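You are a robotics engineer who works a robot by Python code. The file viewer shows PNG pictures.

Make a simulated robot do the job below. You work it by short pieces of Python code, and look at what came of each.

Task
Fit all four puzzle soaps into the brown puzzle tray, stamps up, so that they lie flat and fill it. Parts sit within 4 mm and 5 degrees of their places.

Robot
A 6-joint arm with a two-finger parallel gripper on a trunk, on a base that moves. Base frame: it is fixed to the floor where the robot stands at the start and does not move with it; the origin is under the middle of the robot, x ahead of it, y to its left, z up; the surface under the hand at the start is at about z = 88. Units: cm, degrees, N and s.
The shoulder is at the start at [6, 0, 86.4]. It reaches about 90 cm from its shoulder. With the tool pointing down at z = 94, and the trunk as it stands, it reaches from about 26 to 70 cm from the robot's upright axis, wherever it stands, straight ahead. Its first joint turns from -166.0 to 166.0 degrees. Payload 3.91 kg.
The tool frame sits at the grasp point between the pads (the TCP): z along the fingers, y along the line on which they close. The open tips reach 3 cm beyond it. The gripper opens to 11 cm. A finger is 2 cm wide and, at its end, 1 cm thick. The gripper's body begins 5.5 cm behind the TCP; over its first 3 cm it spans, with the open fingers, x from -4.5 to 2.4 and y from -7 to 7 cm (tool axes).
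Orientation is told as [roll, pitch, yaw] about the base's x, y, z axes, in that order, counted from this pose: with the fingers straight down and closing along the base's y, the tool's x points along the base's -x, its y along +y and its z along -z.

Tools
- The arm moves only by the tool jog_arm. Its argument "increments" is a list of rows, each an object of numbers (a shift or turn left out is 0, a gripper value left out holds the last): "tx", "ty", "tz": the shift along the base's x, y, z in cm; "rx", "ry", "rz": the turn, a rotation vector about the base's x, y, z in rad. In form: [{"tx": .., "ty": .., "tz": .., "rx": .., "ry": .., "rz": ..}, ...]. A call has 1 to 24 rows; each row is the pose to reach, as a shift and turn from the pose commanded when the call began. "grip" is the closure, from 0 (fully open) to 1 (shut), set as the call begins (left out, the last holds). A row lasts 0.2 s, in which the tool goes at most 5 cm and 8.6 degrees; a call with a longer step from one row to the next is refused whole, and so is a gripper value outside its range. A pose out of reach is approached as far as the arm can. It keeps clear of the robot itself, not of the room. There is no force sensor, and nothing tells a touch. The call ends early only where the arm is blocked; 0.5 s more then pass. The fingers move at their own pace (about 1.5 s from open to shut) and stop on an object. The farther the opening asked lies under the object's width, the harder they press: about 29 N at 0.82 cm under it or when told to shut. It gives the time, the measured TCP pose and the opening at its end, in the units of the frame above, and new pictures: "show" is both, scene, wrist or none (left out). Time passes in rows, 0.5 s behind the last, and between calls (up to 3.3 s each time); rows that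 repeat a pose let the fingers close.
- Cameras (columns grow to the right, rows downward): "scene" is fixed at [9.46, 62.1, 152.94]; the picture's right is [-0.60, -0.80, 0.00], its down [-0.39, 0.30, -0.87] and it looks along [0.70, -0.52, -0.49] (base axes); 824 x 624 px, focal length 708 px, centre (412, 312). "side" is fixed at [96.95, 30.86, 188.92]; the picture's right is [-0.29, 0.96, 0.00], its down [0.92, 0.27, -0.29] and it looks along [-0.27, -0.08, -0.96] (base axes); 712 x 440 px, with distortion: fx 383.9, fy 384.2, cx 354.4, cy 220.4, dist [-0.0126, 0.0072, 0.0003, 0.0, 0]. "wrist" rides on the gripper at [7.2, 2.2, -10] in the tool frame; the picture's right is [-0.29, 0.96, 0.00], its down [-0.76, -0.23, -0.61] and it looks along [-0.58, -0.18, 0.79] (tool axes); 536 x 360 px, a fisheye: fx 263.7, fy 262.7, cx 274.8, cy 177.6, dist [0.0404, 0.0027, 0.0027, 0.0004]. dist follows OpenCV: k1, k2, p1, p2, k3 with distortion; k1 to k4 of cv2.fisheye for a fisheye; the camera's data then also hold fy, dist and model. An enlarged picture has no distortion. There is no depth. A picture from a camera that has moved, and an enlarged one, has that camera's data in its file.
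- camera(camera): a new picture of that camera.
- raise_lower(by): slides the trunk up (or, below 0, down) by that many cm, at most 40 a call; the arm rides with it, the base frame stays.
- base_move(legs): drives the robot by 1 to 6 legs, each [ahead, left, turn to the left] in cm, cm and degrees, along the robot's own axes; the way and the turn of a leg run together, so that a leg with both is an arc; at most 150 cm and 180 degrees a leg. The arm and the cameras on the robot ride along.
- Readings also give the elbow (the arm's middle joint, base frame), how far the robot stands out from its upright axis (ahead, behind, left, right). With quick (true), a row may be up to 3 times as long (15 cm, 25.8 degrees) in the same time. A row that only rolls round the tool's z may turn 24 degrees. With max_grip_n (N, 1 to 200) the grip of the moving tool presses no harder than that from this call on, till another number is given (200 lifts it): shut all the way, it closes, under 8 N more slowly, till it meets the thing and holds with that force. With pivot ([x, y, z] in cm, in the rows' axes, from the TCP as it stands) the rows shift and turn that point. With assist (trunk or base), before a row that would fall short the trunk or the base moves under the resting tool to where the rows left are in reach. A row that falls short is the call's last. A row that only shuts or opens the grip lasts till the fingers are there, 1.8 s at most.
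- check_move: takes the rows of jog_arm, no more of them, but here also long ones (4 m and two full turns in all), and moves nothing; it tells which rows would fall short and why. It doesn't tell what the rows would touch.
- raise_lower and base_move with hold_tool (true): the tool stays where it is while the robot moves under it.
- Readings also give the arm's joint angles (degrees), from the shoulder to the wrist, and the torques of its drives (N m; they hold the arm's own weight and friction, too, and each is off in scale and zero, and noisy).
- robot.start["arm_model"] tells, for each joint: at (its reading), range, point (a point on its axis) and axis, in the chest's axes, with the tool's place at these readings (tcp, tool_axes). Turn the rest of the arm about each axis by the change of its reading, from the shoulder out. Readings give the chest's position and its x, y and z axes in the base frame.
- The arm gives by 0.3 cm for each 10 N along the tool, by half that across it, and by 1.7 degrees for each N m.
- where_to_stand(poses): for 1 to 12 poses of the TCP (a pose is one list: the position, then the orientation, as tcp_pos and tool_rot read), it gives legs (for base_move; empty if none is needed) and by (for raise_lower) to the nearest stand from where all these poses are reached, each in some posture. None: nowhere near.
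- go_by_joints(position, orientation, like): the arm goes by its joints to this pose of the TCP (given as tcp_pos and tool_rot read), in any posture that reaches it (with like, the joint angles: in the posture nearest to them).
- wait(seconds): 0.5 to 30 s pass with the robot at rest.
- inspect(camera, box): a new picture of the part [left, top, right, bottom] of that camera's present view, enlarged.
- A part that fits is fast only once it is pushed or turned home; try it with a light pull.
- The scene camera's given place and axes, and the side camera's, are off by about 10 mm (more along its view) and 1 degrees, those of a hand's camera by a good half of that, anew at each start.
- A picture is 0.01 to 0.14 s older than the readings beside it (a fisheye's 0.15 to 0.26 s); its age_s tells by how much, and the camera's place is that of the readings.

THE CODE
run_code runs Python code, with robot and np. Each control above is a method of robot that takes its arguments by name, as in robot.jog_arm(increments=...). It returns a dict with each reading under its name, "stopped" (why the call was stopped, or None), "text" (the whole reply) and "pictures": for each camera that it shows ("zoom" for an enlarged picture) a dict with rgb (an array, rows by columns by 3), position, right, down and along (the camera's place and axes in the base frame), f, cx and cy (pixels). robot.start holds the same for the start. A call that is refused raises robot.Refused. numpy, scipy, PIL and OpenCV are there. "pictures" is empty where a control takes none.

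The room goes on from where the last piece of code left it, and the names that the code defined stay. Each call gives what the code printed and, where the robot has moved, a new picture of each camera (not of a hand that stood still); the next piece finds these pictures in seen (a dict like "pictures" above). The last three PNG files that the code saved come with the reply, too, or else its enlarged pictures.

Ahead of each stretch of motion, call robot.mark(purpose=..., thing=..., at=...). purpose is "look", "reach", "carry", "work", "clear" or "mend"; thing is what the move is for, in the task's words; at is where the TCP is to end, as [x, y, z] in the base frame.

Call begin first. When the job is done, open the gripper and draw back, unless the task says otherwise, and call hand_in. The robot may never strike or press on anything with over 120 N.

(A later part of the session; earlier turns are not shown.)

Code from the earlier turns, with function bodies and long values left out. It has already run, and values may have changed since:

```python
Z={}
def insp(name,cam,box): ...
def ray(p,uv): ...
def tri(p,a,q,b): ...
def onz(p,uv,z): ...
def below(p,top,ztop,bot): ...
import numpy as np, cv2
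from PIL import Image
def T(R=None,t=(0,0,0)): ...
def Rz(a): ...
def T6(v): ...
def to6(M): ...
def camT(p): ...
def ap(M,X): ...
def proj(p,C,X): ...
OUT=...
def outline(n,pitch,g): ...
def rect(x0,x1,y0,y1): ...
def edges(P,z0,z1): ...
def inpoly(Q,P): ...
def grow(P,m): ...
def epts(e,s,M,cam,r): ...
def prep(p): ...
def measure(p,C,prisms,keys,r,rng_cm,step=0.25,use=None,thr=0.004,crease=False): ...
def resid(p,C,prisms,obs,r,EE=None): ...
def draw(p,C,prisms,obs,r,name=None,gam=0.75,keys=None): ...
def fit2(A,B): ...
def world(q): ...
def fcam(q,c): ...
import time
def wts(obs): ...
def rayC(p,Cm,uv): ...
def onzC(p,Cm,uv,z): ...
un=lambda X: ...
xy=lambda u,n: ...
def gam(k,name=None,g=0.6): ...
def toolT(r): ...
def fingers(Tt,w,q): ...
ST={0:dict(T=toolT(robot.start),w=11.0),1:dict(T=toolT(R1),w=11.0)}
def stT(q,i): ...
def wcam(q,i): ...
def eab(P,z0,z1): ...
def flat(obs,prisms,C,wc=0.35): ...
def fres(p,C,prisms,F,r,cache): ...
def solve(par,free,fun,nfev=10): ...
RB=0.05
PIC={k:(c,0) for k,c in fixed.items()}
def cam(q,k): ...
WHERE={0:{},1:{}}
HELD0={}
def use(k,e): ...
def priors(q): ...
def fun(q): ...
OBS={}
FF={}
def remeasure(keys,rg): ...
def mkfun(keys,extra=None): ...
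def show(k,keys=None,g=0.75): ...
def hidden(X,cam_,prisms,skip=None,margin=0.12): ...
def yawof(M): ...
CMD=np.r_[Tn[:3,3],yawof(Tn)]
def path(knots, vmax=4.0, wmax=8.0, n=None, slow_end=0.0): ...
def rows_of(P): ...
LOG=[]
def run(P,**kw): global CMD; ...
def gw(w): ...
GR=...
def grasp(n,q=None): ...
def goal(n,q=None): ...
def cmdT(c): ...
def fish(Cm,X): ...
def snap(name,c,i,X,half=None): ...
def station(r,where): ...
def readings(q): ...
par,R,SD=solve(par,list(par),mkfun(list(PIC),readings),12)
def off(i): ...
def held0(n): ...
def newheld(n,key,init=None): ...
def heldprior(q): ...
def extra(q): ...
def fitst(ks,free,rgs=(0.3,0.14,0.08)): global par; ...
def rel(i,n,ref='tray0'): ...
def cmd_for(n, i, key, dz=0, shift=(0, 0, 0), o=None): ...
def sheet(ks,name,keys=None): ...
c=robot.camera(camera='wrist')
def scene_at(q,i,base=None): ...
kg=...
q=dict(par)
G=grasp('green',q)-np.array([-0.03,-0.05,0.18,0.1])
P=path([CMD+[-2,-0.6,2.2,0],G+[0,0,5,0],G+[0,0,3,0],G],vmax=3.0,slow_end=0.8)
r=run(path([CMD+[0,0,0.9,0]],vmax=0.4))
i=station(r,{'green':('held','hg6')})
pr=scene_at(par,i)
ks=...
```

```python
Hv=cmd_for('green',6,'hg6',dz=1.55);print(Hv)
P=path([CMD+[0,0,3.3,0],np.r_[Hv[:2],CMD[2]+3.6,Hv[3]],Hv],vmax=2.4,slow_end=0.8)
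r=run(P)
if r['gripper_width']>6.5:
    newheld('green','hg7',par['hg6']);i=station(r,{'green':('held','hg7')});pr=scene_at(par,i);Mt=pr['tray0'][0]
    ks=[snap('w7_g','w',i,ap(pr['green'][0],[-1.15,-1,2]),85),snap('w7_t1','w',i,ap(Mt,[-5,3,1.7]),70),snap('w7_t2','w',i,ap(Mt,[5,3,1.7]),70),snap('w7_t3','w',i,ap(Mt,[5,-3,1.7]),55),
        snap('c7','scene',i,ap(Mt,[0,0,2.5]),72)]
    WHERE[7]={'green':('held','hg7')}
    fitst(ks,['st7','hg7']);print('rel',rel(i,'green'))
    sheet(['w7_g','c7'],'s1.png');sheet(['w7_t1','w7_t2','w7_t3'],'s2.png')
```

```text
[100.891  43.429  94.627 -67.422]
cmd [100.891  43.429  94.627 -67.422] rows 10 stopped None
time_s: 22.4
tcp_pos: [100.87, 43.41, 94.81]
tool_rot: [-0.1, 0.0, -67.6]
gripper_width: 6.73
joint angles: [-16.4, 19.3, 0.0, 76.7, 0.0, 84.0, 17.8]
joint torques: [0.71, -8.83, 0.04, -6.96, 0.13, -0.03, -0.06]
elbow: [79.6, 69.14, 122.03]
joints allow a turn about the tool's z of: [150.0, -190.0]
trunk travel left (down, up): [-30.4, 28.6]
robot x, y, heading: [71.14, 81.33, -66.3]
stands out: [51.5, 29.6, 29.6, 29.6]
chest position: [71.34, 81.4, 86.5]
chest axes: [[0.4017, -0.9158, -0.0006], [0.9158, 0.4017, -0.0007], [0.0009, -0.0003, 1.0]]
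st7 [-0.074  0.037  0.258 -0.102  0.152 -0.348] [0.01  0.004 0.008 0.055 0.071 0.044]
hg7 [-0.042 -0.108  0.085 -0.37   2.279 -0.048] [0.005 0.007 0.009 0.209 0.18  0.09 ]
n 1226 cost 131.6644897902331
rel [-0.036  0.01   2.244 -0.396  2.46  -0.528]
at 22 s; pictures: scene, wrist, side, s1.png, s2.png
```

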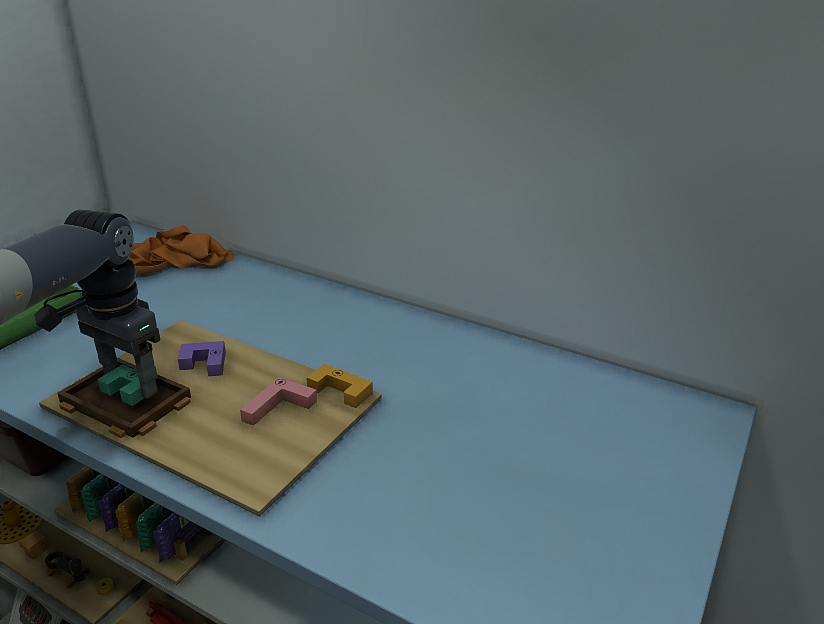

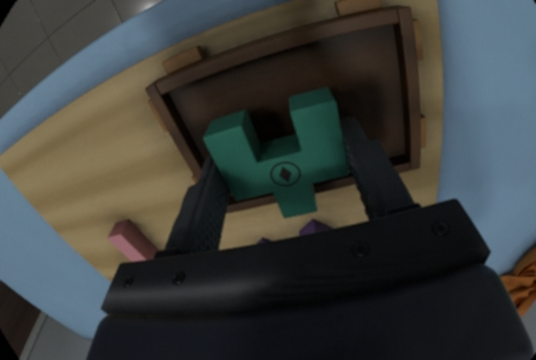

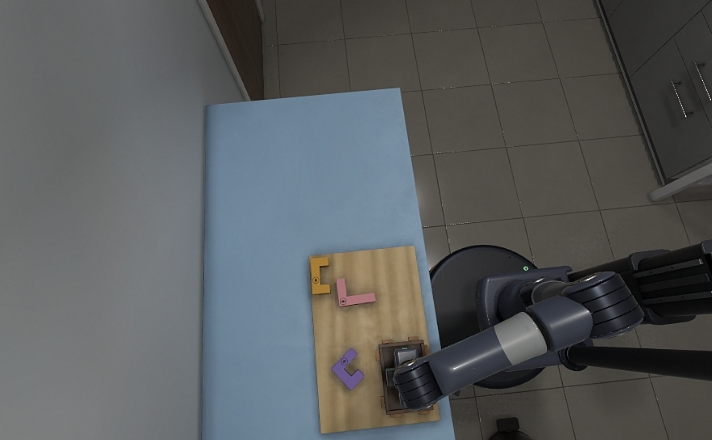

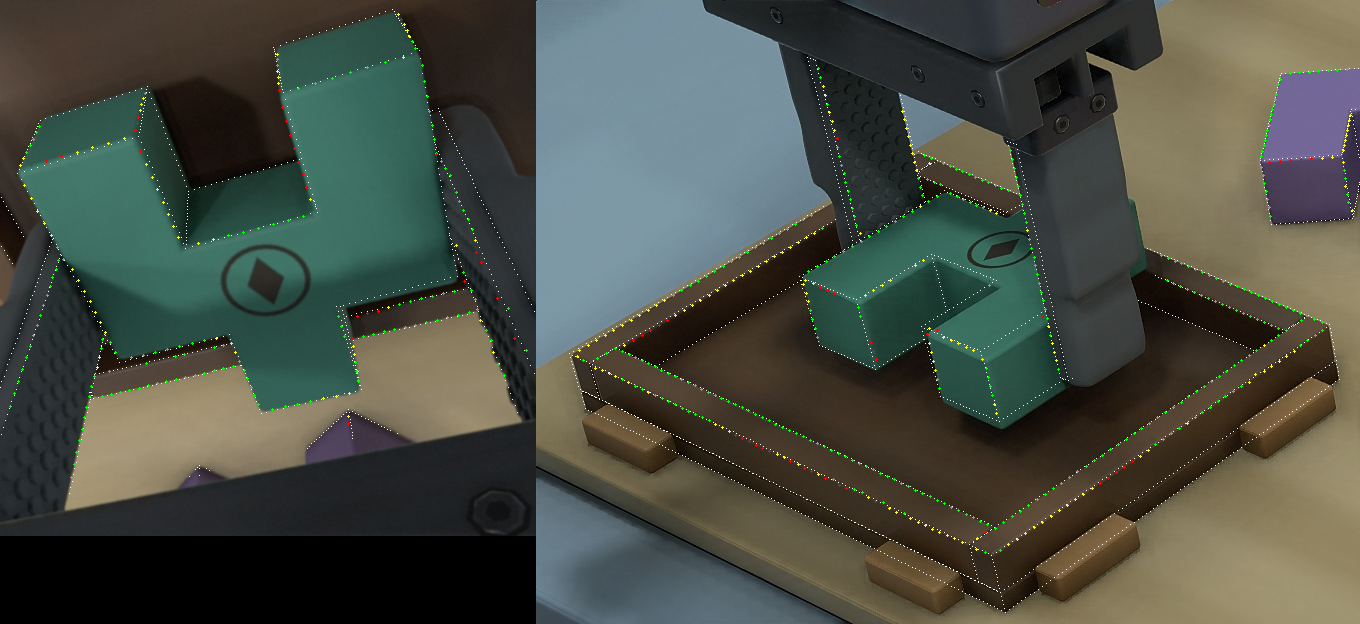

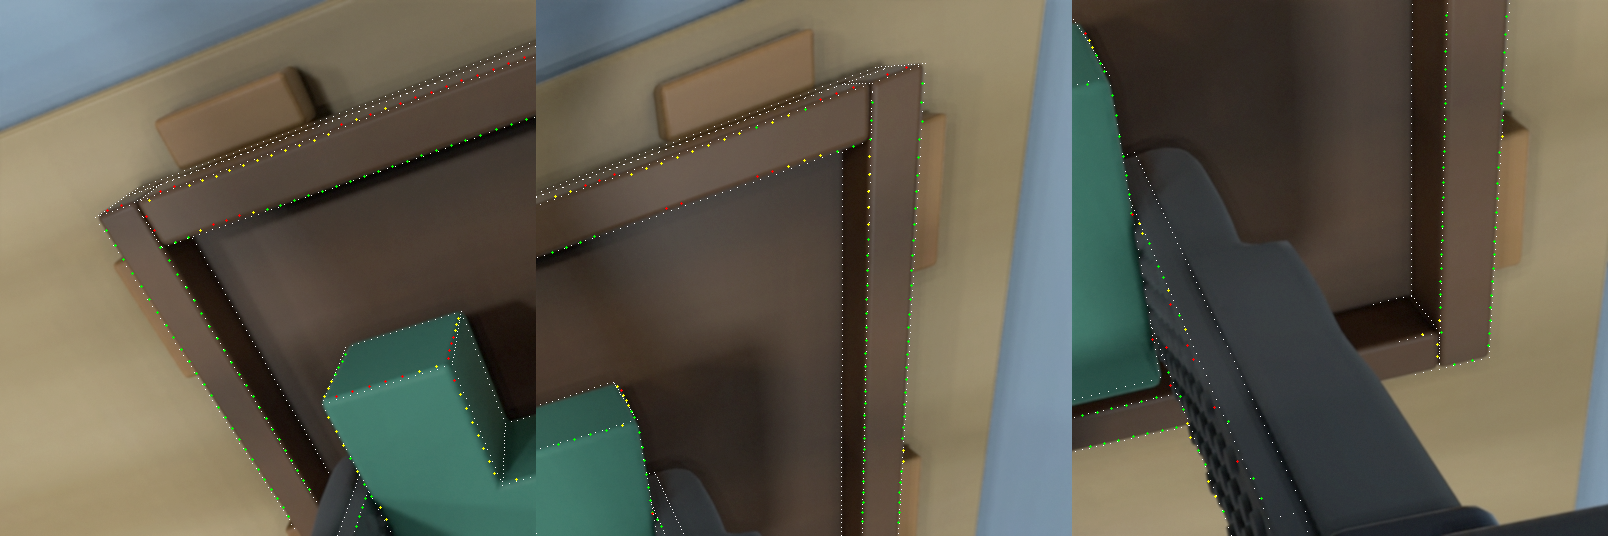

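```python
for i in (5,6,7): WHERE[i]={'green':('held','hg6')}
for k in ('hg5','hg7'): del HELD0[k],par[k]
ks7=[k for k in PIC if PIC[k][1]==7]
par['st7'][2]=0.12
fitst(ks7,['st7'],(0.2,0.1));print(rel(7,'green'))
for k in ['w4_t1','w4_t2']: PIC[k]=('w',4)
t0=time.time()
for rg in (0.12,0.08):
    remeasure(PIC,rg);par,R,SD=solve(par,list(par),mkfun(list(PIC),extra),8);print(time.time()-t0,len(R.fun),R.cost)
for k,v in par.items(): print(k,v,SD[k])
print('rel',rel(7,'green'))
sheet(['w7_g','c7'],'s1.png');sheet(['w7_t1','w7_t2','w7_t3'],'s2.png')
def report(k):
    pr=scene_at(par,PIC[k][1]);Cm=cam(par,k)
    for o,rs in zip(OBS[k],resid(Z[k],Cm,pr,OBS[k],RB)):
        if len(rs)>3: print(k,o['k'],o['kind'],o['ei']//3,'sil' if o['sil'][0] else 'cr',len(rs),'%.3f %.3f'%(np.median(rs),rs.std()))
report('c7')
```

```text
st7 [ 0.01   0.016  0.024 -0.301 -0.176 -0.29 ] [0.013 0.005 0.009 0.077 0.079 0.052]
n 1250 cost 184.06975341266926
[ 0.119 -0.047  2.065 -0.342 -0.692 -0.153]
53.232964277267456 9387 641.6325763032365
109.23668217658997 9384 615.3086411272556
dims [2.29  0.066 2.112 0.05 ] [0.003 0.001 0.067 0.01 ]
tdims [6.93  4.646 0.785 0.6   1.715] [0.009 0.006 0.004 0.01  0.067]
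zb [89.289] [0.077]
tray [101.726  44.489  22.731] [0.04  0.038 0.048]
scene [-0.286 -0.124 -0.088 -0.299  0.589 -0.572] [0.073 0.049 0.109 0.017 0.038 0.025]
side [-0.36   0.067  1.334  0.233 -0.094 -0.315] [0.206 0.205 0.118 0.122 0.114 0.056]
yellow [ 83.388  22.092 111.684] [0.036 0.039 0.088]
green [86.998 40.013 12.74 ] [0.035 0.035 0.057]
purple [ 103.373   33.345 -118.414] [0.041 0.038 0.06 ]
pink [82.885 25.998 24.985] [0.035 0.037 0.058]
fin [1.    3.    0.072] [0.003 0.01  0.005]
he [-0.234 -0.246 -0.413  0.065 -0.863  0.071] [0.009 0.014 0.019 0.044 0.034 0.03 ]
st0 [ 0.061  0.088  0.136 -0.014  0.034 -0.027] [0.07  0.074 0.047 0.083 0.064 0.047]
st1 [ 0.121 -0.065 -0.033 -0.024  0.145  0.051] [0.037 0.036 0.038 0.044 0.045 0.04 ]
st2 [ 0.058 -0.02   0.226  0.415 -0.126  0.347] [0.035 0.035 0.036 0.062 0.042 0.042]
hg3 [ 0.011 -0.073 -0.054 -0.397 -0.221  0.04 ] [0.005 0.008 0.069 0.185 0.14  0.075]
st3 [-0.035 -0.004  0.197  0.158  0.172 -0.03 ] [0.035 0.035 0.037 0.066 0.049 0.042]
st4 [ 0.025 -0.031  0.126  0.141  0.069 -0.091] [0.04  0.038 0.036 0.059 0.059 0.045]
gb [87.32  40.086 12.562] [0.035 0.035 0.074]
st5 [-0.017  0.089  0.026 -0.002  0.259  0.001] [0.036 0.035 0.037 0.068 0.045 0.043]
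hg6 [ 0.017 -0.135  0.113 -0.085 -0.332  0.142] [0.004 0.005 0.069 0.119 0.088 0.053]
st6 [-0.02   0.049  0.158  0.014  0.552 -0.029] [0.035 0.035 0.036 0.066 0.045 0.042]
st7 [ 0.097  0.036  0.036 -0.186 -0.254 -0.357] [0.041 0.038 0.036 0.076 0.083 0.058]
rel [ 0.102 -0.063  2.036 -0.356 -0.493 -0.367]
c7 green top 4 sil 8 0.004 0.003
c7 green top 5 sil 16 0.017 0.009
c7 green top 6 cr 7 -0.065 0.005
c7 green ver 6 sil 7 0.000 0.003
c7 green top 7 cr 8 -0.071 0.002
c7 green ver 7 cr 7 -0.069 0.007
c7 green top 8 cr 8 -0.057 0.004
c7 green top 9 sil 8 0.004 0.003
c7 green top 10 cr 7 -0.043 0.005
c7 green ver 10 sil 7 -0.004 0.002
c7 green top 11 cr 7 -0.053 0.004
c7 green ver 11 cr 7 0.038 0.003
c7 purple top 0 cr 7 -0.053 0.005
c7 purple ver 0 sil 7 -0.002 0.001
c7 purple top 1 cr 8 -0.029 0.004
c7 purple ver 1 cr 7 0.010 0.034
c7 purple top 6 sil 7 -0.005 0.001
c7 purple top 7 sil 16 -0.002 0.001
c7 tray1 top 1 sil 42 0.004 0.010
c7 tray1 top 3 cr 42 -0.026 0.019
c7 tray2 top 1 sil 29 0.003 0.001
c7 tray2 top 3 cr 29 -0.013 0.013
c7 tray3 top 0 sil 33 0.003 0.002
c7 tray3 top 2 cr 20 -0.000 0.007
c7 tray4 top 0 sil 54 -0.006 0.005
c7 tray4 top 2 cr 54 -0.026 0.019
c7 finA ver 1 sil 26 -0.002 0.006
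c7 finB ver 2 cr 20 0.009 0.023
c7 finB ver 3 sil 12 0.014 0.005
at 22 s; pictures: s1.png, s2.png
```

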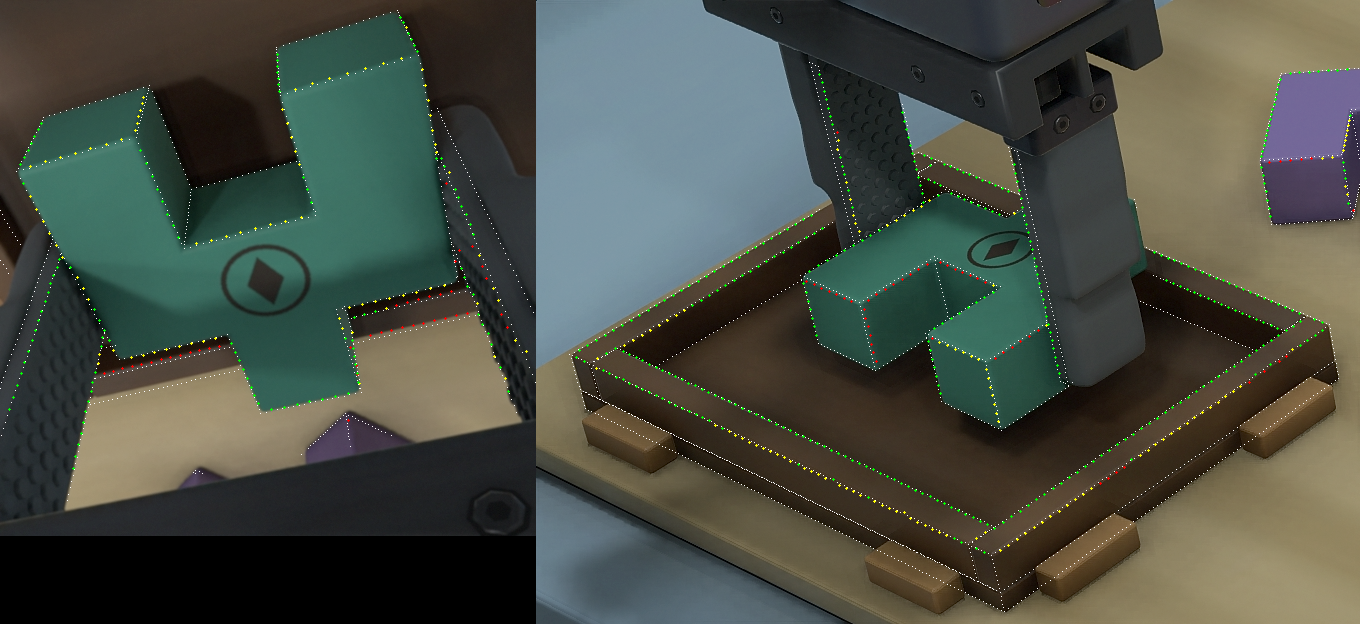

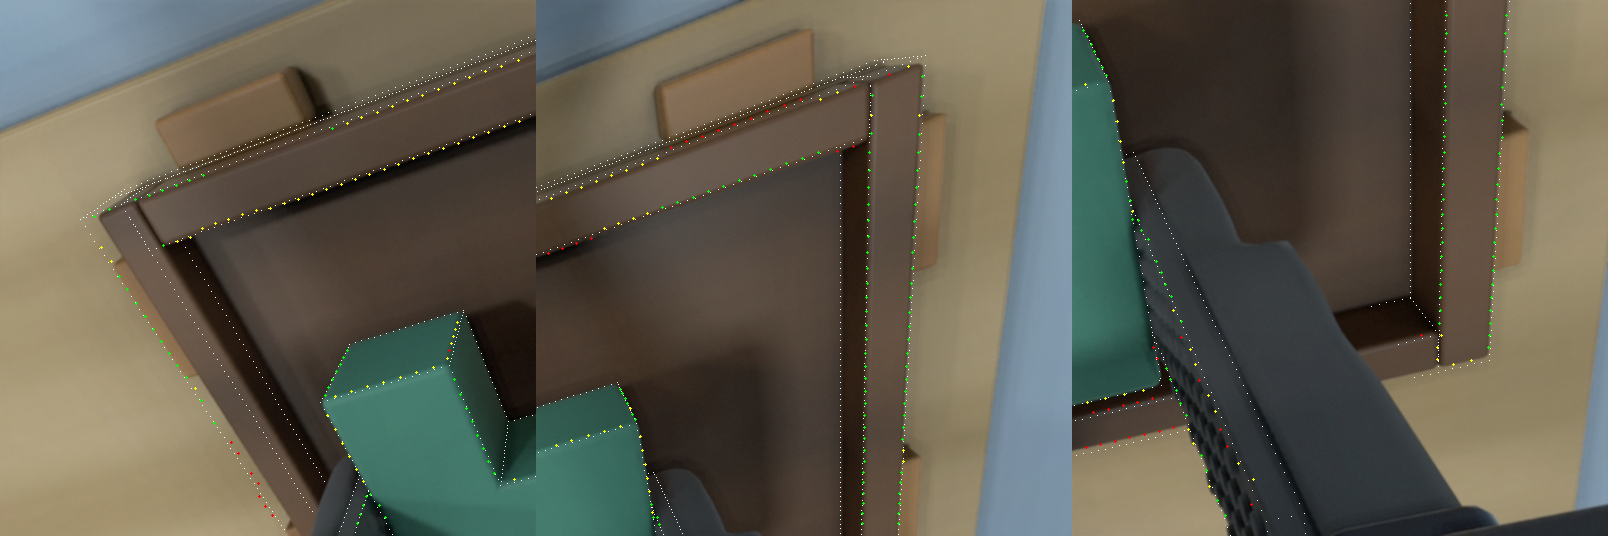

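```python
par['st7']=np.array([-0.0,0.04,0.26,-0.1,0.1,-0.3])
kw=['w7_t1','w7_t2','w7_t3','w7_g']
fitst(kw,['st7'],(0.3,0.15,0.08));print(rel(7,'green'))
remeasure(['c7'],0.2);report('c7')
for k in kw: report(k)
def crop(k,cx,cy,h=60,s=5,keys=None):
    pr=scene_at(par,PIC[k][1]);p=Z[k];x0,y0=int(cx-h),int(cy-h)
    q=dict(rgb=cv2.resize(p['rgb'][y0:y0+2*h,x0:x0+2*h],None,fx=s,fy=s,interpolation=cv2.INTER_CUBIC),f=p['f']*s,cx=(p['cx']-x0)*s,cy=(p['cy']-y0)*s)
    return draw(q,cam(par,k),pr,[],RB,None,gam=0.6,keys=[x for x in pr if not x.startswith('occ')] if keys is None else keys)
Image.fromarray(np.hstack([crop('c7',450,370,70,4),crop('c7',330,320,70,4),crop('c7',455,530,70,4)])).save('s1.png')
Image.fromarray(np.hstack([crop('w7_g',340,80,70,4),crop('w7_g',300,350,70,4),crop('w7_t2',345,110,70,4)])).save('s2.png')
```

```text
st7 [ 0.015  0.058  0.258 -0.049  0.066 -0.296] [0.012 0.01  0.007 0.078 0.084 0.055]
n 741 cost 89.13387825027104
[ 0.021  0.004  2.257 -0.106 -0.252 -0.306]
c7 green top 4 sil 8 0.099 0.004
c7 green top 5 sil 16 0.143 0.006
c7 green top 6 cr 7 -0.165 0.069
c7 green ver 6 sil 7 -0.016 0.003
c7 green ver 7 cr 7 -0.082 0.010
c7 green top 8 cr 8 -0.163 0.153
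c7 green top 9 sil 8 0.143 0.002
c7 green top 10 cr 7 -0.160 0.007
c7 green ver 10 sil 7 -0.011 0.009
c7 green ver 11 cr 7 0.037 0.004
c7 purple top 0 cr 7 -0.053 0.005
c7 purple ver 0 sil 7 -0.002 0.001
c7 purple top 1 cr 8 -0.029 0.004
c7 purple ver 1 cr 7 -0.011 0.074
c7 purple top 6 sil 7 -0.005 0.001
c7 purple top 7 sil 16 -0.002 0.001
c7 tray1 top 1 sil 42 0.004 0.010
c7 tray1 top 3 cr 42 -0.027 0.016
c7 tray2 top 1 sil 30 0.003 0.001
c7 tray2 top 3 cr 30 -0.013 0.016
c7 tray3 top 0 sil 33 0.003 0.002
c7 tray3 top 2 cr 19 -0.001 0.007
c7 tray4 top 0 sil 54 -0.006 0.005
c7 tray4 top 2 cr 54 -0.027 0.018
c7 finA ver 1 sil 26 -0.003 0.004
c7 finB ver 2 cr 20 0.004 0.096
c7 finB ver 3 sil 11 0.005 0.007
w7_t1 green top 9 cr 8 0.006 0.002
w7_t1 green top 10 cr 7 -0.043 0.001
w7_t1 green ver 10 cr 6 -0.049 0.003
w7_t1 green top 11 sil 9 -0.021 0.016
w7_t1 green ver 11 sil 7 -0.014 0.001
w7_t1 tray1 top 1 cr 24 0.006 0.014
w7_t1 tray1 top 3 sil 26 -0.000 0.002
w7_t1 tray4 top 0 sil 26 -0.016 0.026
w7_t1 tray4 top 2 cr 27 -0.019 0.031
w7_t1 finA ver 1 cr 5 -0.003 0.020
w7_t2 green top 5 sil 7 -0.026 0.008
w7_t2 green top 6 cr 5 -0.040 0.001
w7_t2 green ver 6 sil 7 0.018 0.005
w7_t2 tray2 top 1 sil 33 0.001 0.008
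w7_t2 tray2 top 3 cr 32 0.004 0.006
w7_t2 tray4 top 0 sil 21 0.058 0.038
w7_t2 tray4 top 2 cr 20 -0.012 0.037
w7_t3 green top 4 sil 4 -0.022 0.001
w7_t3 green top 5 sil 7 -0.020 0.008
w7_t3 green ver 6 sil 7 0.013 0.003
w7_t3 tray2 top 1 sil 23 0.001 0.007
w7_t3 tray2 top 3 cr 24 0.005 0.012
w7_t3 tray3 top 0 sil 6 0.002 0.001
w7_t3 finB ver 2 cr 20 -0.039 0.033
w7_t3 finB ver 3 sil 13 -0.010 0.027
w7_g green top 0 sil 8 -0.035 0.001
w7_g green top 1 sil 8 0.011 0.010
w7_g green top 2 sil 7 0.006 0.000
w7_g green top 3 cr 7 -0.026 0.021
w7_g green ver 3 sil 7 -0.010 0.014
w7_g green top 4 sil 8 -0.033 0.001
w7_g green top 5 sil 7 -0.028 0.009
w7_g green top 6 cr 7 -0.041 0.001
w7_g green ver 6 sil 7 0.018 0.003
w7_g green top 7 sil 8 -0.025 0.008
w7_g green ver 7 sil 7 -0.018 0.003
w7_g green top 8 cr 8 -0.034 0.002
w7_g green top 9 cr 8 0.007 0.003
w7_g green top 10 cr 7 -0.036 0.002
w7_g green ver 10 cr 6 -0.043 0.003
w7_g green top 11 sil 16 -0.013 0.020
w7_g green ver 11 sil 7 -0.010 0.002
w7_g tray3 top 0 sil 24 0.001 0.003
w7_g tray3 top 2 cr 12 0.002 0.001
w7_g finA ver 0 sil 15 0.002 0.011
w7_g finA ver 1 cr 16 -0.003 0.011
w7_g finB ver 2 cr 19 -0.001 0.039
w7_g finB ver 3 sil 14 -0.006 0.030
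at 22 s; pictures: s1.png, s2.png
```

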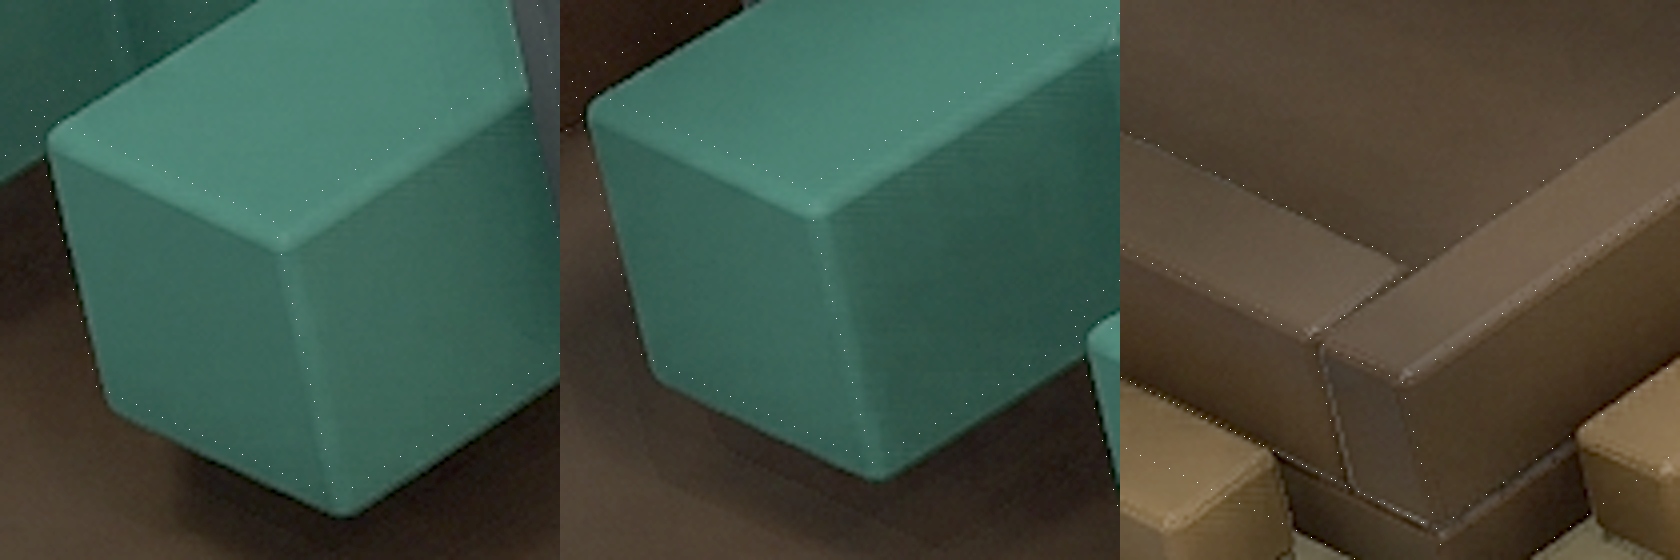

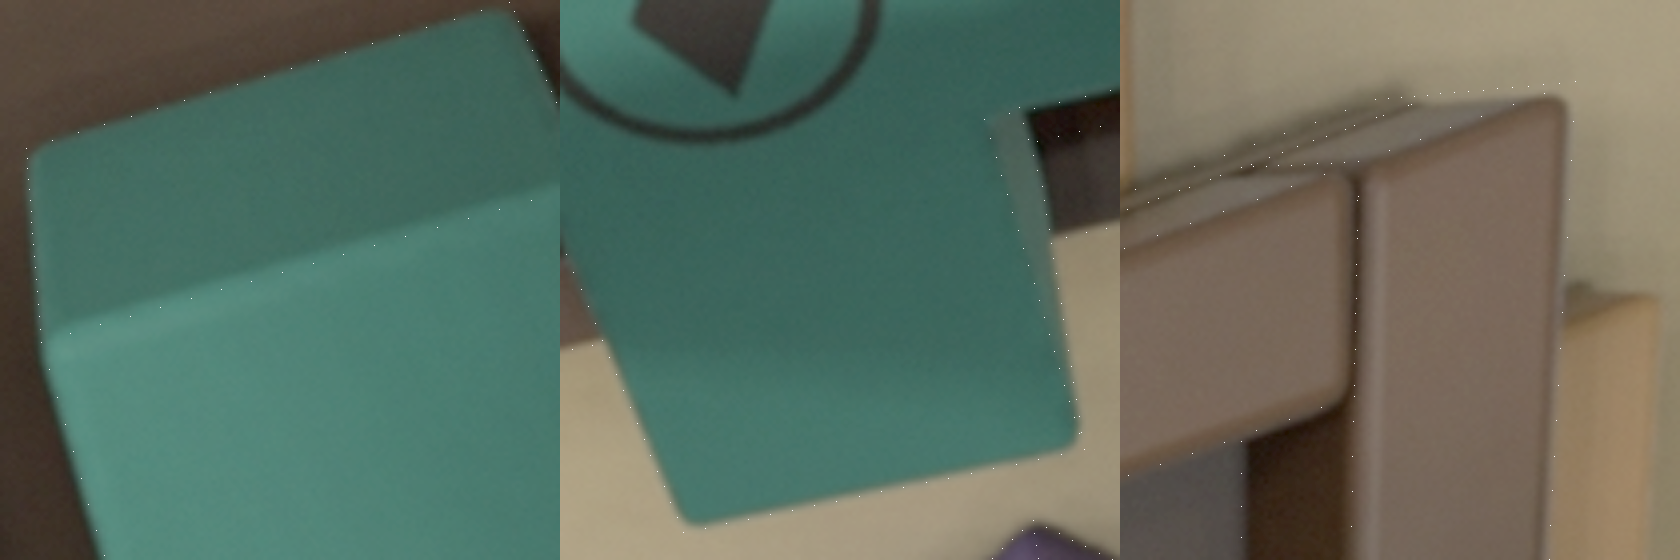

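```python
i=8;ST[8]=dict(ST[7]);ST[8].pop('read');WHERE[8]=dict(WHERE[7]);par['st8']=par['st7'].copy();pr=scene_at(par,i);Mt=pr['tray0'][0]
kw8=[snap('w8_g','w',i,ap(pr['green'][0],[-1.15,-1,2]),85),snap('w8_t1','w',i,ap(Mt,[-5,3,1.7]),70),snap('w8_t2','w',i,ap(Mt,[5,3,1.7]),70),snap('w8_t3','w',i,ap(Mt,[5,-3,1.7]),55)]
snap('c8','scene',i,ap(Mt,[0,0,2.5]),72)
fitst(kw8,['st8'],(0.3,0.15,0.08));print(rel(8,'green'))
remeasure(['c8'],0.2);report('c8')
for k in kw8+['c8','w7_g','c7']: print(k,Z[k]['age_s'],Z[k]['position'],Z[k]['f'],Z[k]['cx'],Z[k]['cy'])
```

```text
st8 [ 0.022  0.067  0.259 -0.113  0.125 -0.363] [0.017 0.013 0.008 0.106 0.128 0.069]
n 746 cost 89.09349854099607
[ 0.026  0.008  2.259 -0.143 -0.172 -0.373]
c8 green top 4 sil 8 0.097 0.004
c8 green top 5 sil 16 0.146 0.006
c8 green top 6 cr 7 -0.160 0.068
c8 green ver 6 sil 7 -0.023 0.003
c8 green ver 7 cr 7 -0.087 0.045
c8 green top 8 cr 8 -0.159 0.152
c8 green top 9 sil 8 0.151 0.002
c8 green top 10 cr 7 -0.156 0.010
c8 green ver 10 sil 7 -0.023 0.009
c8 green ver 11 cr 7 0.023 0.004
c8 purple top 0 cr 7 -0.053 0.005
c8 purple ver 0 sil 7 -0.002 0.001
c8 purple top 1 cr 8 -0.029 0.004
c8 purple ver 1 cr 7 -0.013 0.075
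c8 purple top 6 sil 7 -0.004 0.001
c8 purple top 7 sil 16 -0.002 0.001
c8 tray1 top 1 sil 42 0.004 0.010
c8 tray1 top 3 cr 42 -0.028 0.015
c8 tray2 top 1 sil 30 0.003 0.001
c8 tray2 top 3 cr 30 -0.013 0.016
c8 tray3 top 0 sil 33 0.003 0.002
c8 tray3 top 2 cr 20 0.000 0.011
c8 tray4 top 0 sil 54 -0.006 0.005
c8 tray4 top 2 cr 54 -0.031 0.017
c8 finA ver 1 sil 26 -0.018 0.007
c8 finB ver 2 cr 20 -0.009 0.101
c8 finB ver 3 sil 11 -0.003 0.006
w8_g 0.207 [100.25  51.03 104.59] 770.6 233.7 290.1
w8_t1 0.207 [100.25  51.03 104.59] 831.9 547.9 534.0
w8_t2 0.207 [100.25  51.03 104.59] 700.5 -67.4 636.9
w8_t3 0.207 [100.25  51.03 104.59] 1034.2 -211.8 401.1
c8 0.027 [  9.46  62.1  152.94] 4053.1 2065.7 -108.6
w7_g 0.207 [100.25  51.03 104.59] 770.6 233.7 290.1
c7 0.027 [  9.46  62.1  152.94] 4053.1 2065.7 -108.6
at 22 s; pictures: 099_zoom.png, 100_zoom.png, 101_zoom.png
```

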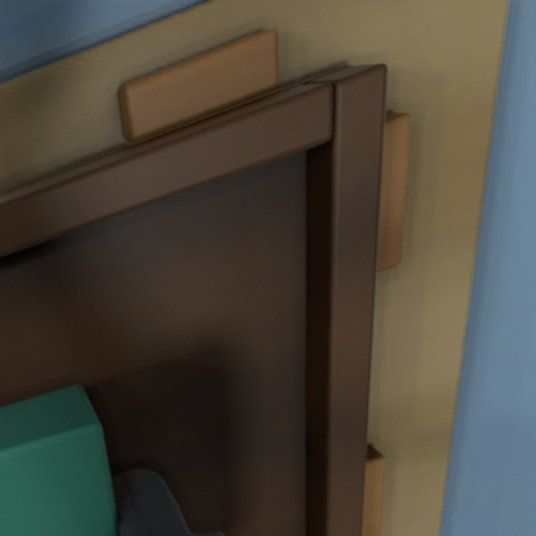

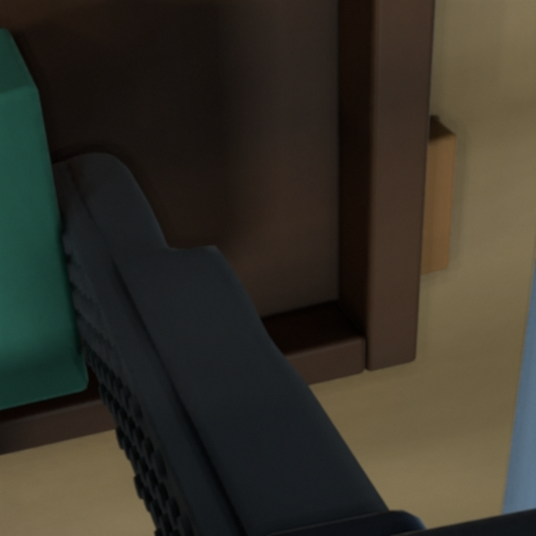

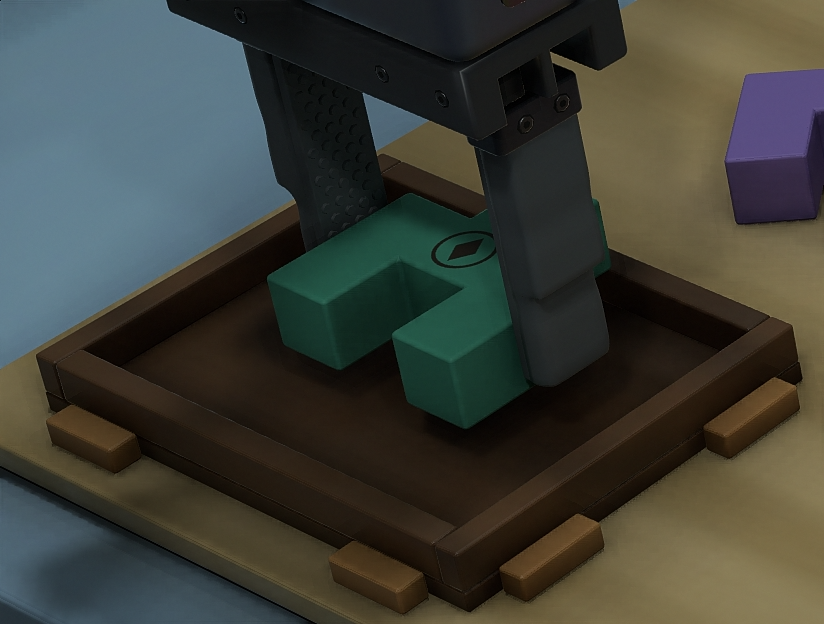

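```python
r=robot.wait(seconds=0.5);print(r['text'])
ST[8]['read']=toolT(r)
kw8=[snap('w8_g','w',i,ap(pr['green'][0],[-1.15,-1,2]),85),snap('w8_t1','w',i,ap(Mt,[-5,3,1.7]),70),snap('w8_t2','w',i,ap(Mt,[5,3,1.7]),70),snap('w8_t3','w',i,ap(Mt,[5,-3,1.7]),55)]
snap('c8','scene',i,ap(Mt,[0,0,2.5]),72)
fitst(kw8,['st8'],(0.3,0.15,0.08));print(rel(8,'green'))
remeasure(['c8'],0.2);report('c8')
sheet(['w8_g','c8'],'s1.png')
```

```text
time_s: 22.9
tcp_pos: [100.85, 43.4, 94.84]
tool_rot: [-0.1, 0.0, -67.7]
gripper_width: 6.73
joint angles: [-16.3, 19.3, 0.0, 76.7, 0.0, 84.0, 17.8]
joint torques: [0.07, -9.09, -0.12, -6.87, 0.04, -0.03, -0.03]
elbow: [79.6, 69.14, 122.03]
trunk travel left (down, up): [-30.4, 28.6]
robot x, y, heading: [71.15, 81.33, -66.3]
stands out: [51.4, 29.6, 29.6, 29.6]
chest position: [71.34, 81.4, 86.5]
chest axes: [[0.4017, -0.9158, -0.0006], [0.9158, 0.4017, -0.0007], [0.0009, -0.0002, 1.0]]
st8 [ 0.023  0.034  0.08  -0.043  0.079 -0.347] [0.012 0.009 0.007 0.077 0.084 0.054]
n 770 cost 92.31597480636817
[ 0.018 -0.021  2.079 -0.095 -0.242 -0.357]
c8 green top 4 sil 8 -0.029 0.002
c8 green top 5 sil 16 -0.014 0.005
c8 green top 6 cr 7 -0.047 0.011
c8 green ver 6 sil 7 -0.007 0.003
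c8 green top 7 cr 8 -0.052 0.002
c8 green ver 7 cr 7 -0.072 0.008
c8 green top 8 cr 8 -0.038 0.002
c8 green top 9 sil 8 -0.005 0.001
c8 green top 10 cr 7 -0.039 0.004
c8 green ver 10 sil 7 -0.008 0.003
c8 green top 11 cr 7 -0.050 0.002
c8 green ver 11 cr 7 0.040 0.049
c8 purple top 0 cr 7 -0.053 0.005
c8 purple ver 0 sil 7 -0.003 0.001
c8 purple top 1 cr 8 -0.029 0.004
c8 purple ver 1 cr 7 -0.012 0.074
c8 purple top 6 sil 7 -0.004 0.001
c8 purple top 7 sil 16 -0.002 0.001
c8 tray1 top 1 sil 42 0.004 0.010
c8 tray1 top 3 cr 42 -0.029 0.014
c8 tray2 top 1 sil 29 0.003 0.001
c8 tray2 top 3 cr 30 -0.013 0.017
c8 tray3 top 0 sil 33 0.003 0.002
c8 tray3 top 2 cr 20 -0.001 0.008
c8 tray4 top 0 sil 54 -0.006 0.005
c8 tray4 top 2 cr 54 -0.029 0.017
c8 finA ver 1 sil 25 -0.001 0.004
c8 finB ver 2 cr 20 0.015 0.104
c8 finB ver 3 sil 11 0.013 0.007
at 23 s; pictures: scene, wrist, side, s1.png
```

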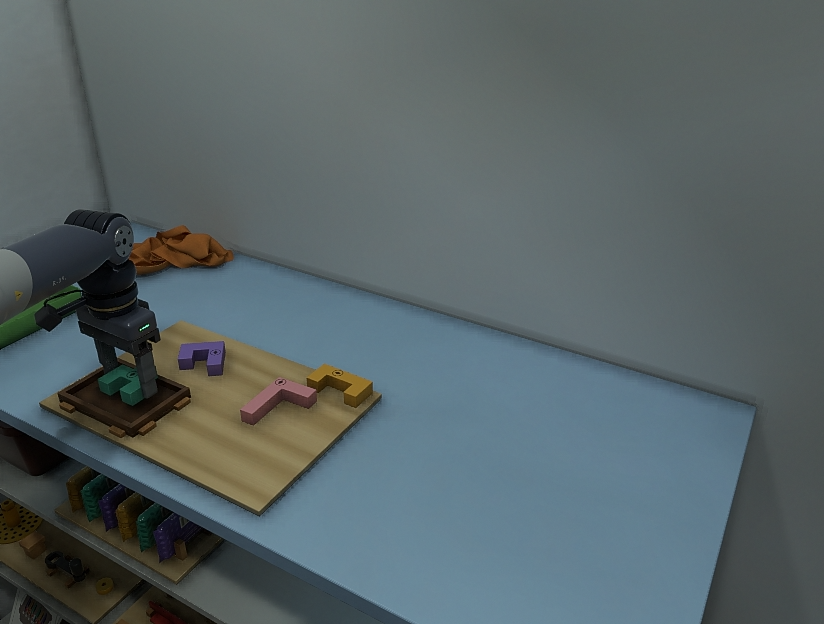

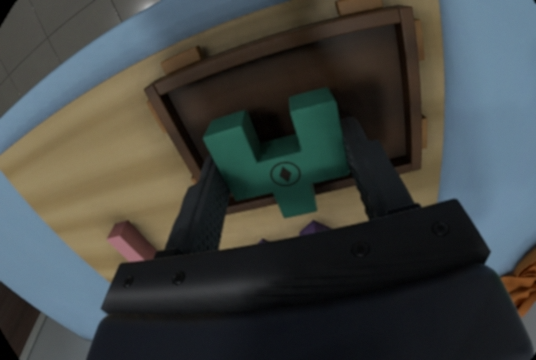

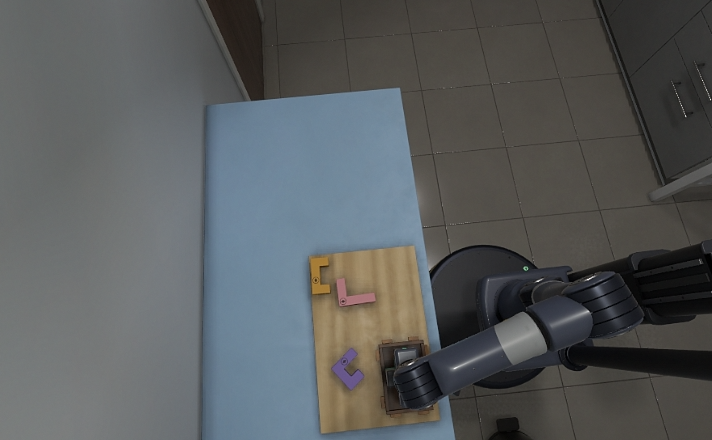

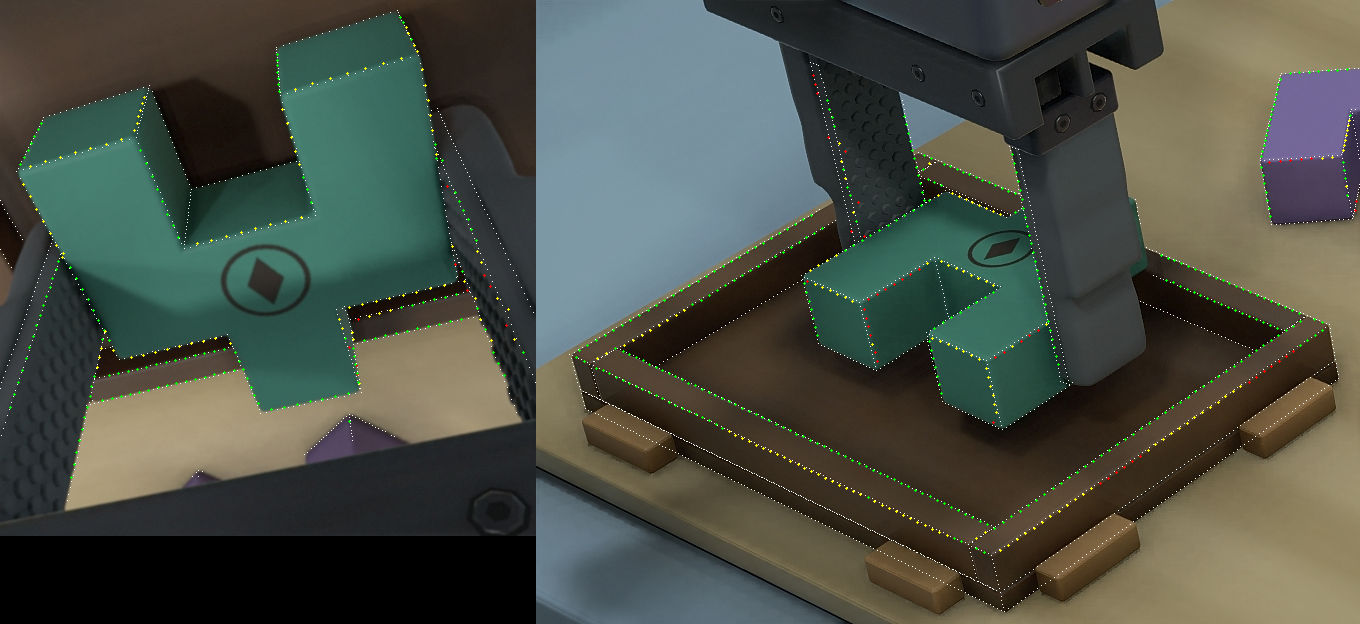

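```python
RB=0.09
for k in ['c2','c6','c7','w7_g','w7_t1','w7_t2','w7_t3','w4_t1','w4_t2','w4_gg']: PIC.pop(k,None)
for i in (2,4,6,7): ST[i].pop('read',None)
def use(k,e):
    if k=='tray0' or k.startswith('occ'): return False
    if k.startswith('fin'):
        inner=0 if k=='finA' else 2
        if e[4]=='bot': return e[5]==inner
        return e[4]=='ver' and e[5] in (inner,inner+1)
    if k.startswith('tray'):
        inner={'tray1':1,'tray2':3,'tray3':2,'tray4':0}[k]
        if e[4]=='bot': return USEBOT and e[5]==inner
        if e[4]!='top': return False
        return not (k in('tray3','tray4') and e[5] in(1,3))
    return e[4]!='bot' or k in USEBOTP
USEBOT=True;USEBOTP=set()
def flat(obs,prisms,C,wc=0.35):
    F={}
    for o in obs:
        k=o['k'];M,P,z0,z1=prisms[k];e=edges(P,z0,z1)[o['ei']]
        off=(epts(e,o['s'],M,C[:3,3],1.0)[0]-epts(e,o['s'],M,C[:3,3],0.0)[0])@M[:3,:3]
        n=len(o['s']);w=np.where(o['sil'],1,wc)*min(1,np.sqrt(12/n))
        if k in OUT:
            if e[4]=='ver': w=w*o['sil']
            if e[4]=='top': off=np.where(o['sil'][:,None],off,np.array([0,0,-0.8])-0.02*e[2])
        elif k.startswith('tray'):
            if e[4]=='top': off=np.where(o['sil'][:,None],off*0.85,np.array([0,0,-0.55])-0.1*e[2])
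            if e[4]=='bot': off=off*0;w=w*0.5
        else: off=off*0.5
        F.setdefault(k,[]).append((np.full(n,o['ei']),o['s'],off,o['uv'],o['n']/o['ppc'][:,None],w))
    return {k:[np.concatenate(x) for x in zip(*v)] for k,v in F.items()}
def remeasure(keys,rg):
    global USEBOTP
    for k in keys:
        i=PIC[k][1];pr=scene_at(par,i);Cm=cam(par,k);USEBOTP={n for n,v in WHERE[i].items() if v[0]=='held' and ST[i].get('air')}
        OBS[k]=measure(Z[k],Cm,pr,[x for x in pr if not x.startswith('occ')],RB,rg,use=use,crease=PIC[k][0]!='side');FF[k]=flat(OBS[k],pr,Cm)
ST[8]['air']=True
def priors(q):
    o=[q['scene']/[.8,.8,1.3,.7,.7,.7],q['side']/[.8,.8,1.3,.7,.7,.7],q['he']/[.4,.4,.7,.45,.45,.45],(q['dims'][2:]-[2.07,0.09])/[0.1,0.01],
       (q['tdims'][2:]-[0.8,0.6,1.72])/[0.02,0.1,0.1],(q['fin']-[1,3,0.07])/[0.03,0.01,0.03]]
    for i in ST: o.append(q['st%d'%i]/ST[i].get('sd',[.1,.1,.1,.1,.1,.1]))
    return o
t0=time.time()
for rg in (0.14,0.08):
    remeasure(PIC,rg);par,R,SD=solve(par,[k for k in par if k not in('st4','st7')],mkfun(list(PIC),extra),8);print(time.time()-t0,len(R.fun),R.cost)
for k in SD: print(k,par[k],SD[k])
print('rel',rel(8,'green'))
sheet(['w8_g','c8'],'s1.png');sheet(['w8_t1','w8_t2','w8_t3'],'s2.png')
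```

```text
48.973992109298706 9153 388.1541785015098
108.89180040359497 9158 357.2432086696586
dims [2.294 0.061 2.186 0.09 ] [0.003 0.001 0.008 0.01 ]
tdims [6.949 4.659 0.768 0.634 1.794] [0.009 0.006 0.004 0.012 0.01 ]
zb [89.198] [0.048]
tray [101.742  44.488  22.707] [0.052 0.049 0.053]
scene [-0.263 -0.102 -0.124 -0.298  0.586 -0.568] [0.081 0.055 0.116 0.017 0.043 0.027]
side [-0.136  0.152  1.251  0.289 -0.225 -0.271] [0.209 0.207 0.126 0.122 0.115 0.06 ]
yellow [ 83.385  22.086 111.673] [0.045 0.046 0.087]
green [87.008 40.012 12.721] [0.044 0.044 0.061]
purple [ 103.386   33.341 -118.426] [0.052 0.048 0.064]
pink [82.881 25.991 24.968] [0.044 0.045 0.062]
fin [0.997 3.    0.07 ] [0.004 0.01  0.006]
he [-0.227 -0.248 -0.394  0.096 -0.895  0.062] [0.011 0.015 0.021 0.049 0.039 0.032]
st0 [ 0.024  0.083  0.127 -0.012  0.042 -0.019] [0.074 0.077 0.053 0.077 0.063 0.051]
st1 [ 0.147 -0.071  0.001  0.005  0.176  0.053] [0.046 0.045 0.047 0.05  0.05  0.048]
st2 [0.089 0.052 0.278 0.169 0.043 0.256] [0.044 0.045 0.045 0.093 0.055 0.052]
hg3 [ 0.009 -0.071 -0.128 -0.165 -0.142 -0.001] [0.005 0.008 0.021 0.166 0.134 0.074]
st3 [-0.04  -0.003  0.184  0.129  0.103  0.013] [0.044 0.044 0.045 0.067 0.051 0.05 ]
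gb [87.33  40.084 12.571] [0.045 0.044 0.086]
st5 [-0.029  0.093  0.02  -0.022  0.195  0.05 ] [0.045 0.044 0.045 0.07  0.048 0.05 ]
hg6 [ 0.019 -0.134  0.042  0.107 -0.38   0.139] [0.004 0.006 0.019 0.11  0.083 0.053]
st6 [-0.034  0.019  0.062  0.07   0.227  0.07 ] [0.045 0.046 0.05  0.1   0.083 0.061]
st8 [ 0.033  0.038  0.075 -0.045  0.02  -0.32 ] [0.051 0.048 0.044 0.063 0.069 0.059]
rel [ 0.018 -0.015  2.09   0.071 -0.344 -0.309]
at 23 s; pictures: s1.png, s2.png
```

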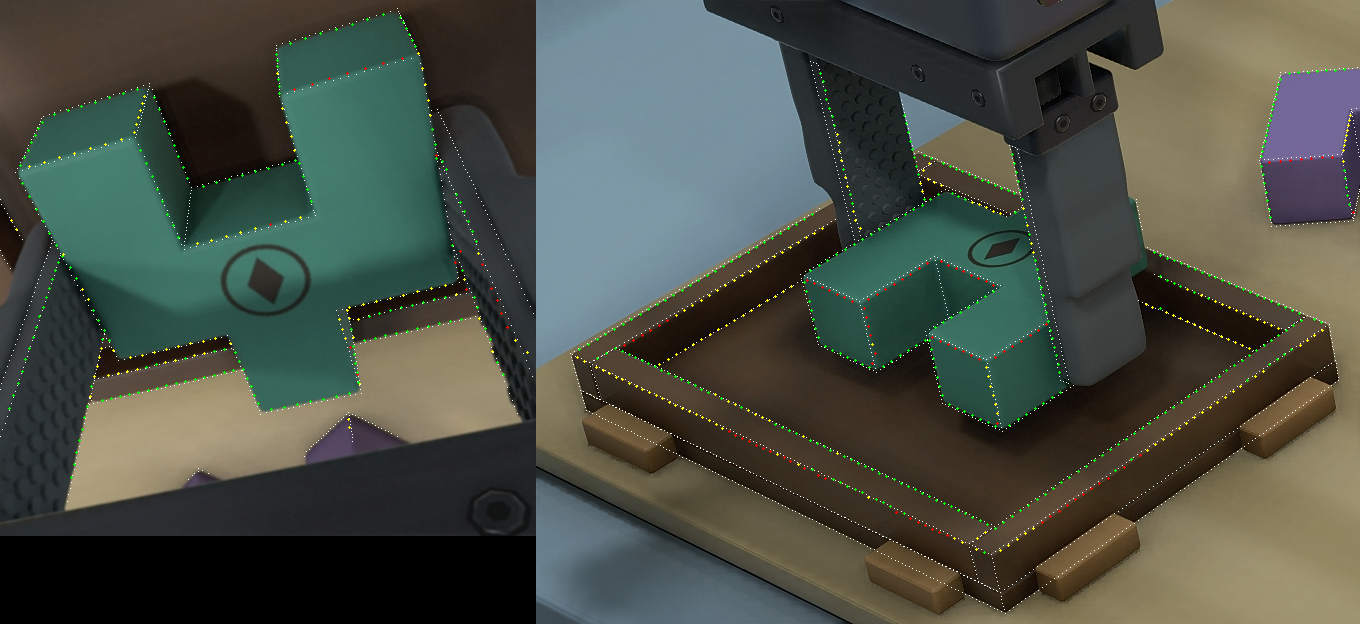

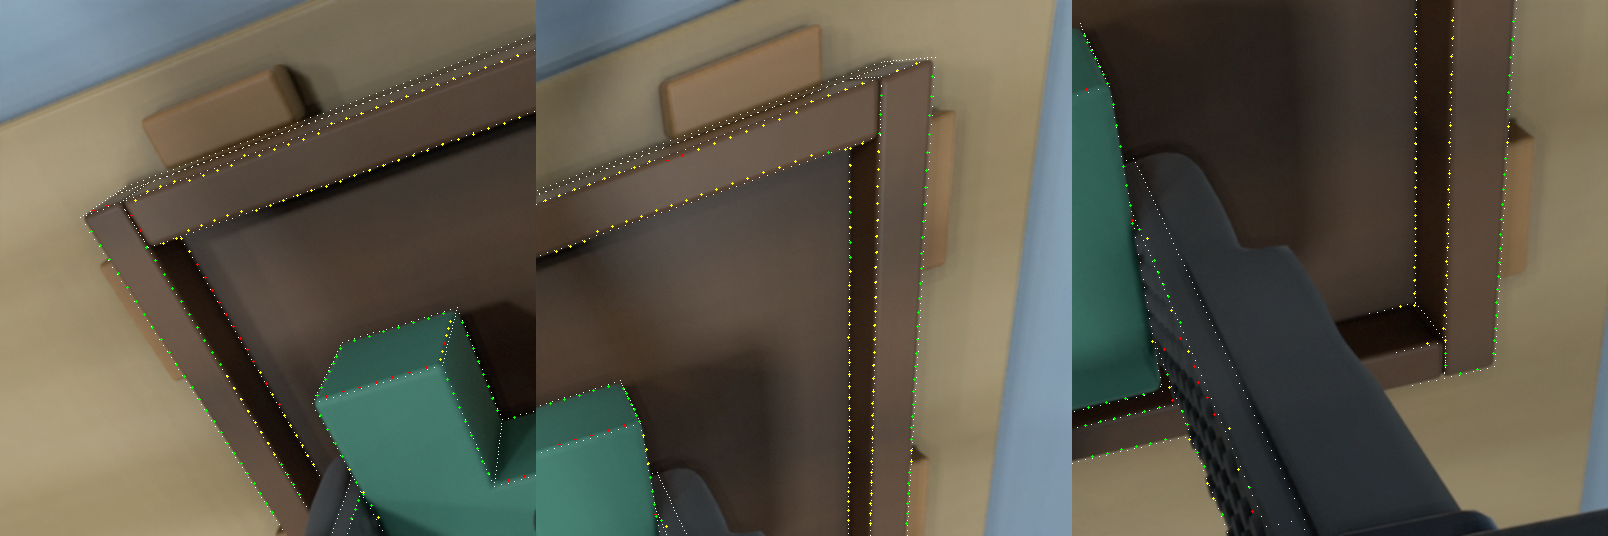

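```python
par['tdims'][3]=0.61
Gp=cmd_for('green',8,'hg6',dz=0.03);print(Gp-CMD)
robot.mark(purpose='carry',thing='green puzzle soap',at=Gp[:3].tolist())
r=run(path([Gp],vmax=0.6,slow_end=0.8))
r=robot.wait(seconds=0.5)
def look(r,n,key,where,air=True,init=None):
    i=station(r,{**where,n:('held',key)});ST[i]['air']=air
    if init is not None: par['st%d'%i]=init.copy()
    pr=scene_at(par,i);Mt=pr['tray0'][0];M,P,_,h=pr[n];ks=[]
    ks.append(snap('w%d_h'%i,'w',i,ap(M,np.r_[(P.min(0)+P.max(0))/2,2]),85))
    for j,(x,y) in enumerate([(-5,3),(5,3),(5,-3),(-5,-3)]):
        X=ap(Mt,[x,y,1.8]);uv=fish(wcam(par,i),X)
        if 0<uv[0]<536 and -20<uv[1]<235: ks.append(snap('w%d_t%d'%(i,j),'w',i,X,65))
    ks.append(snap('c%d'%i,'scene',i,ap(Mt,[0,0,2.5]),72));return i,ks
i,ks=look(r,'green','hg6',{},air=False,init=par['st8'])
fitst(ks,['st%d'%i],(0.2,0.1));print('rel',rel(i,'green'))
sheet([ks[0],ks[-1]],'s1.png')
```

```text
[-0.023  0.006 -1.45   0.309]
cmd [100.868  43.436  93.176 -67.112] rows 5 stopped None
time_s: 24.4
tcp_pos: [100.92, 43.35, 93.34]
tool_rot: [-0.2, 0.2, -67.2]
gripper_width: 6.73
joint angles: [-16.2, 19.8, 0.0, 78.6, -0.1, 81.7, 17.2]
joint torques: [-0.56, -8.83, -0.16, -6.98, -0.02, -0.1, 0.01]
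elbow: [79.52, 68.44, 121.92]
joints allow a turn about the tool's z of: [150.0, -190.0]
trunk travel left (down, up): [-30.4, 28.6]
robot x, y, heading: [71.14, 81.33, -66.3]
stands out: [51.5, 29.6, 29.6, 29.6]
chest position: [71.34, 81.4, 86.5]
chest axes: [[0.4017, -0.9158, -0.0006], [0.9158, 0.4017, -0.0007], [0.0009, -0.0002, 1.0]]
st9 [-0.02  -0.013  0.113 -0.067  0.087 -0.137] [0.008 0.004 0.004 0.045 0.057 0.04 ]
n 1551 cost 93.77778994365812
rel [-0.072 -0.026  0.679  0.079 -0.273  0.183]
at 25 s; pictures: scene, wrist, side, s1.png
```

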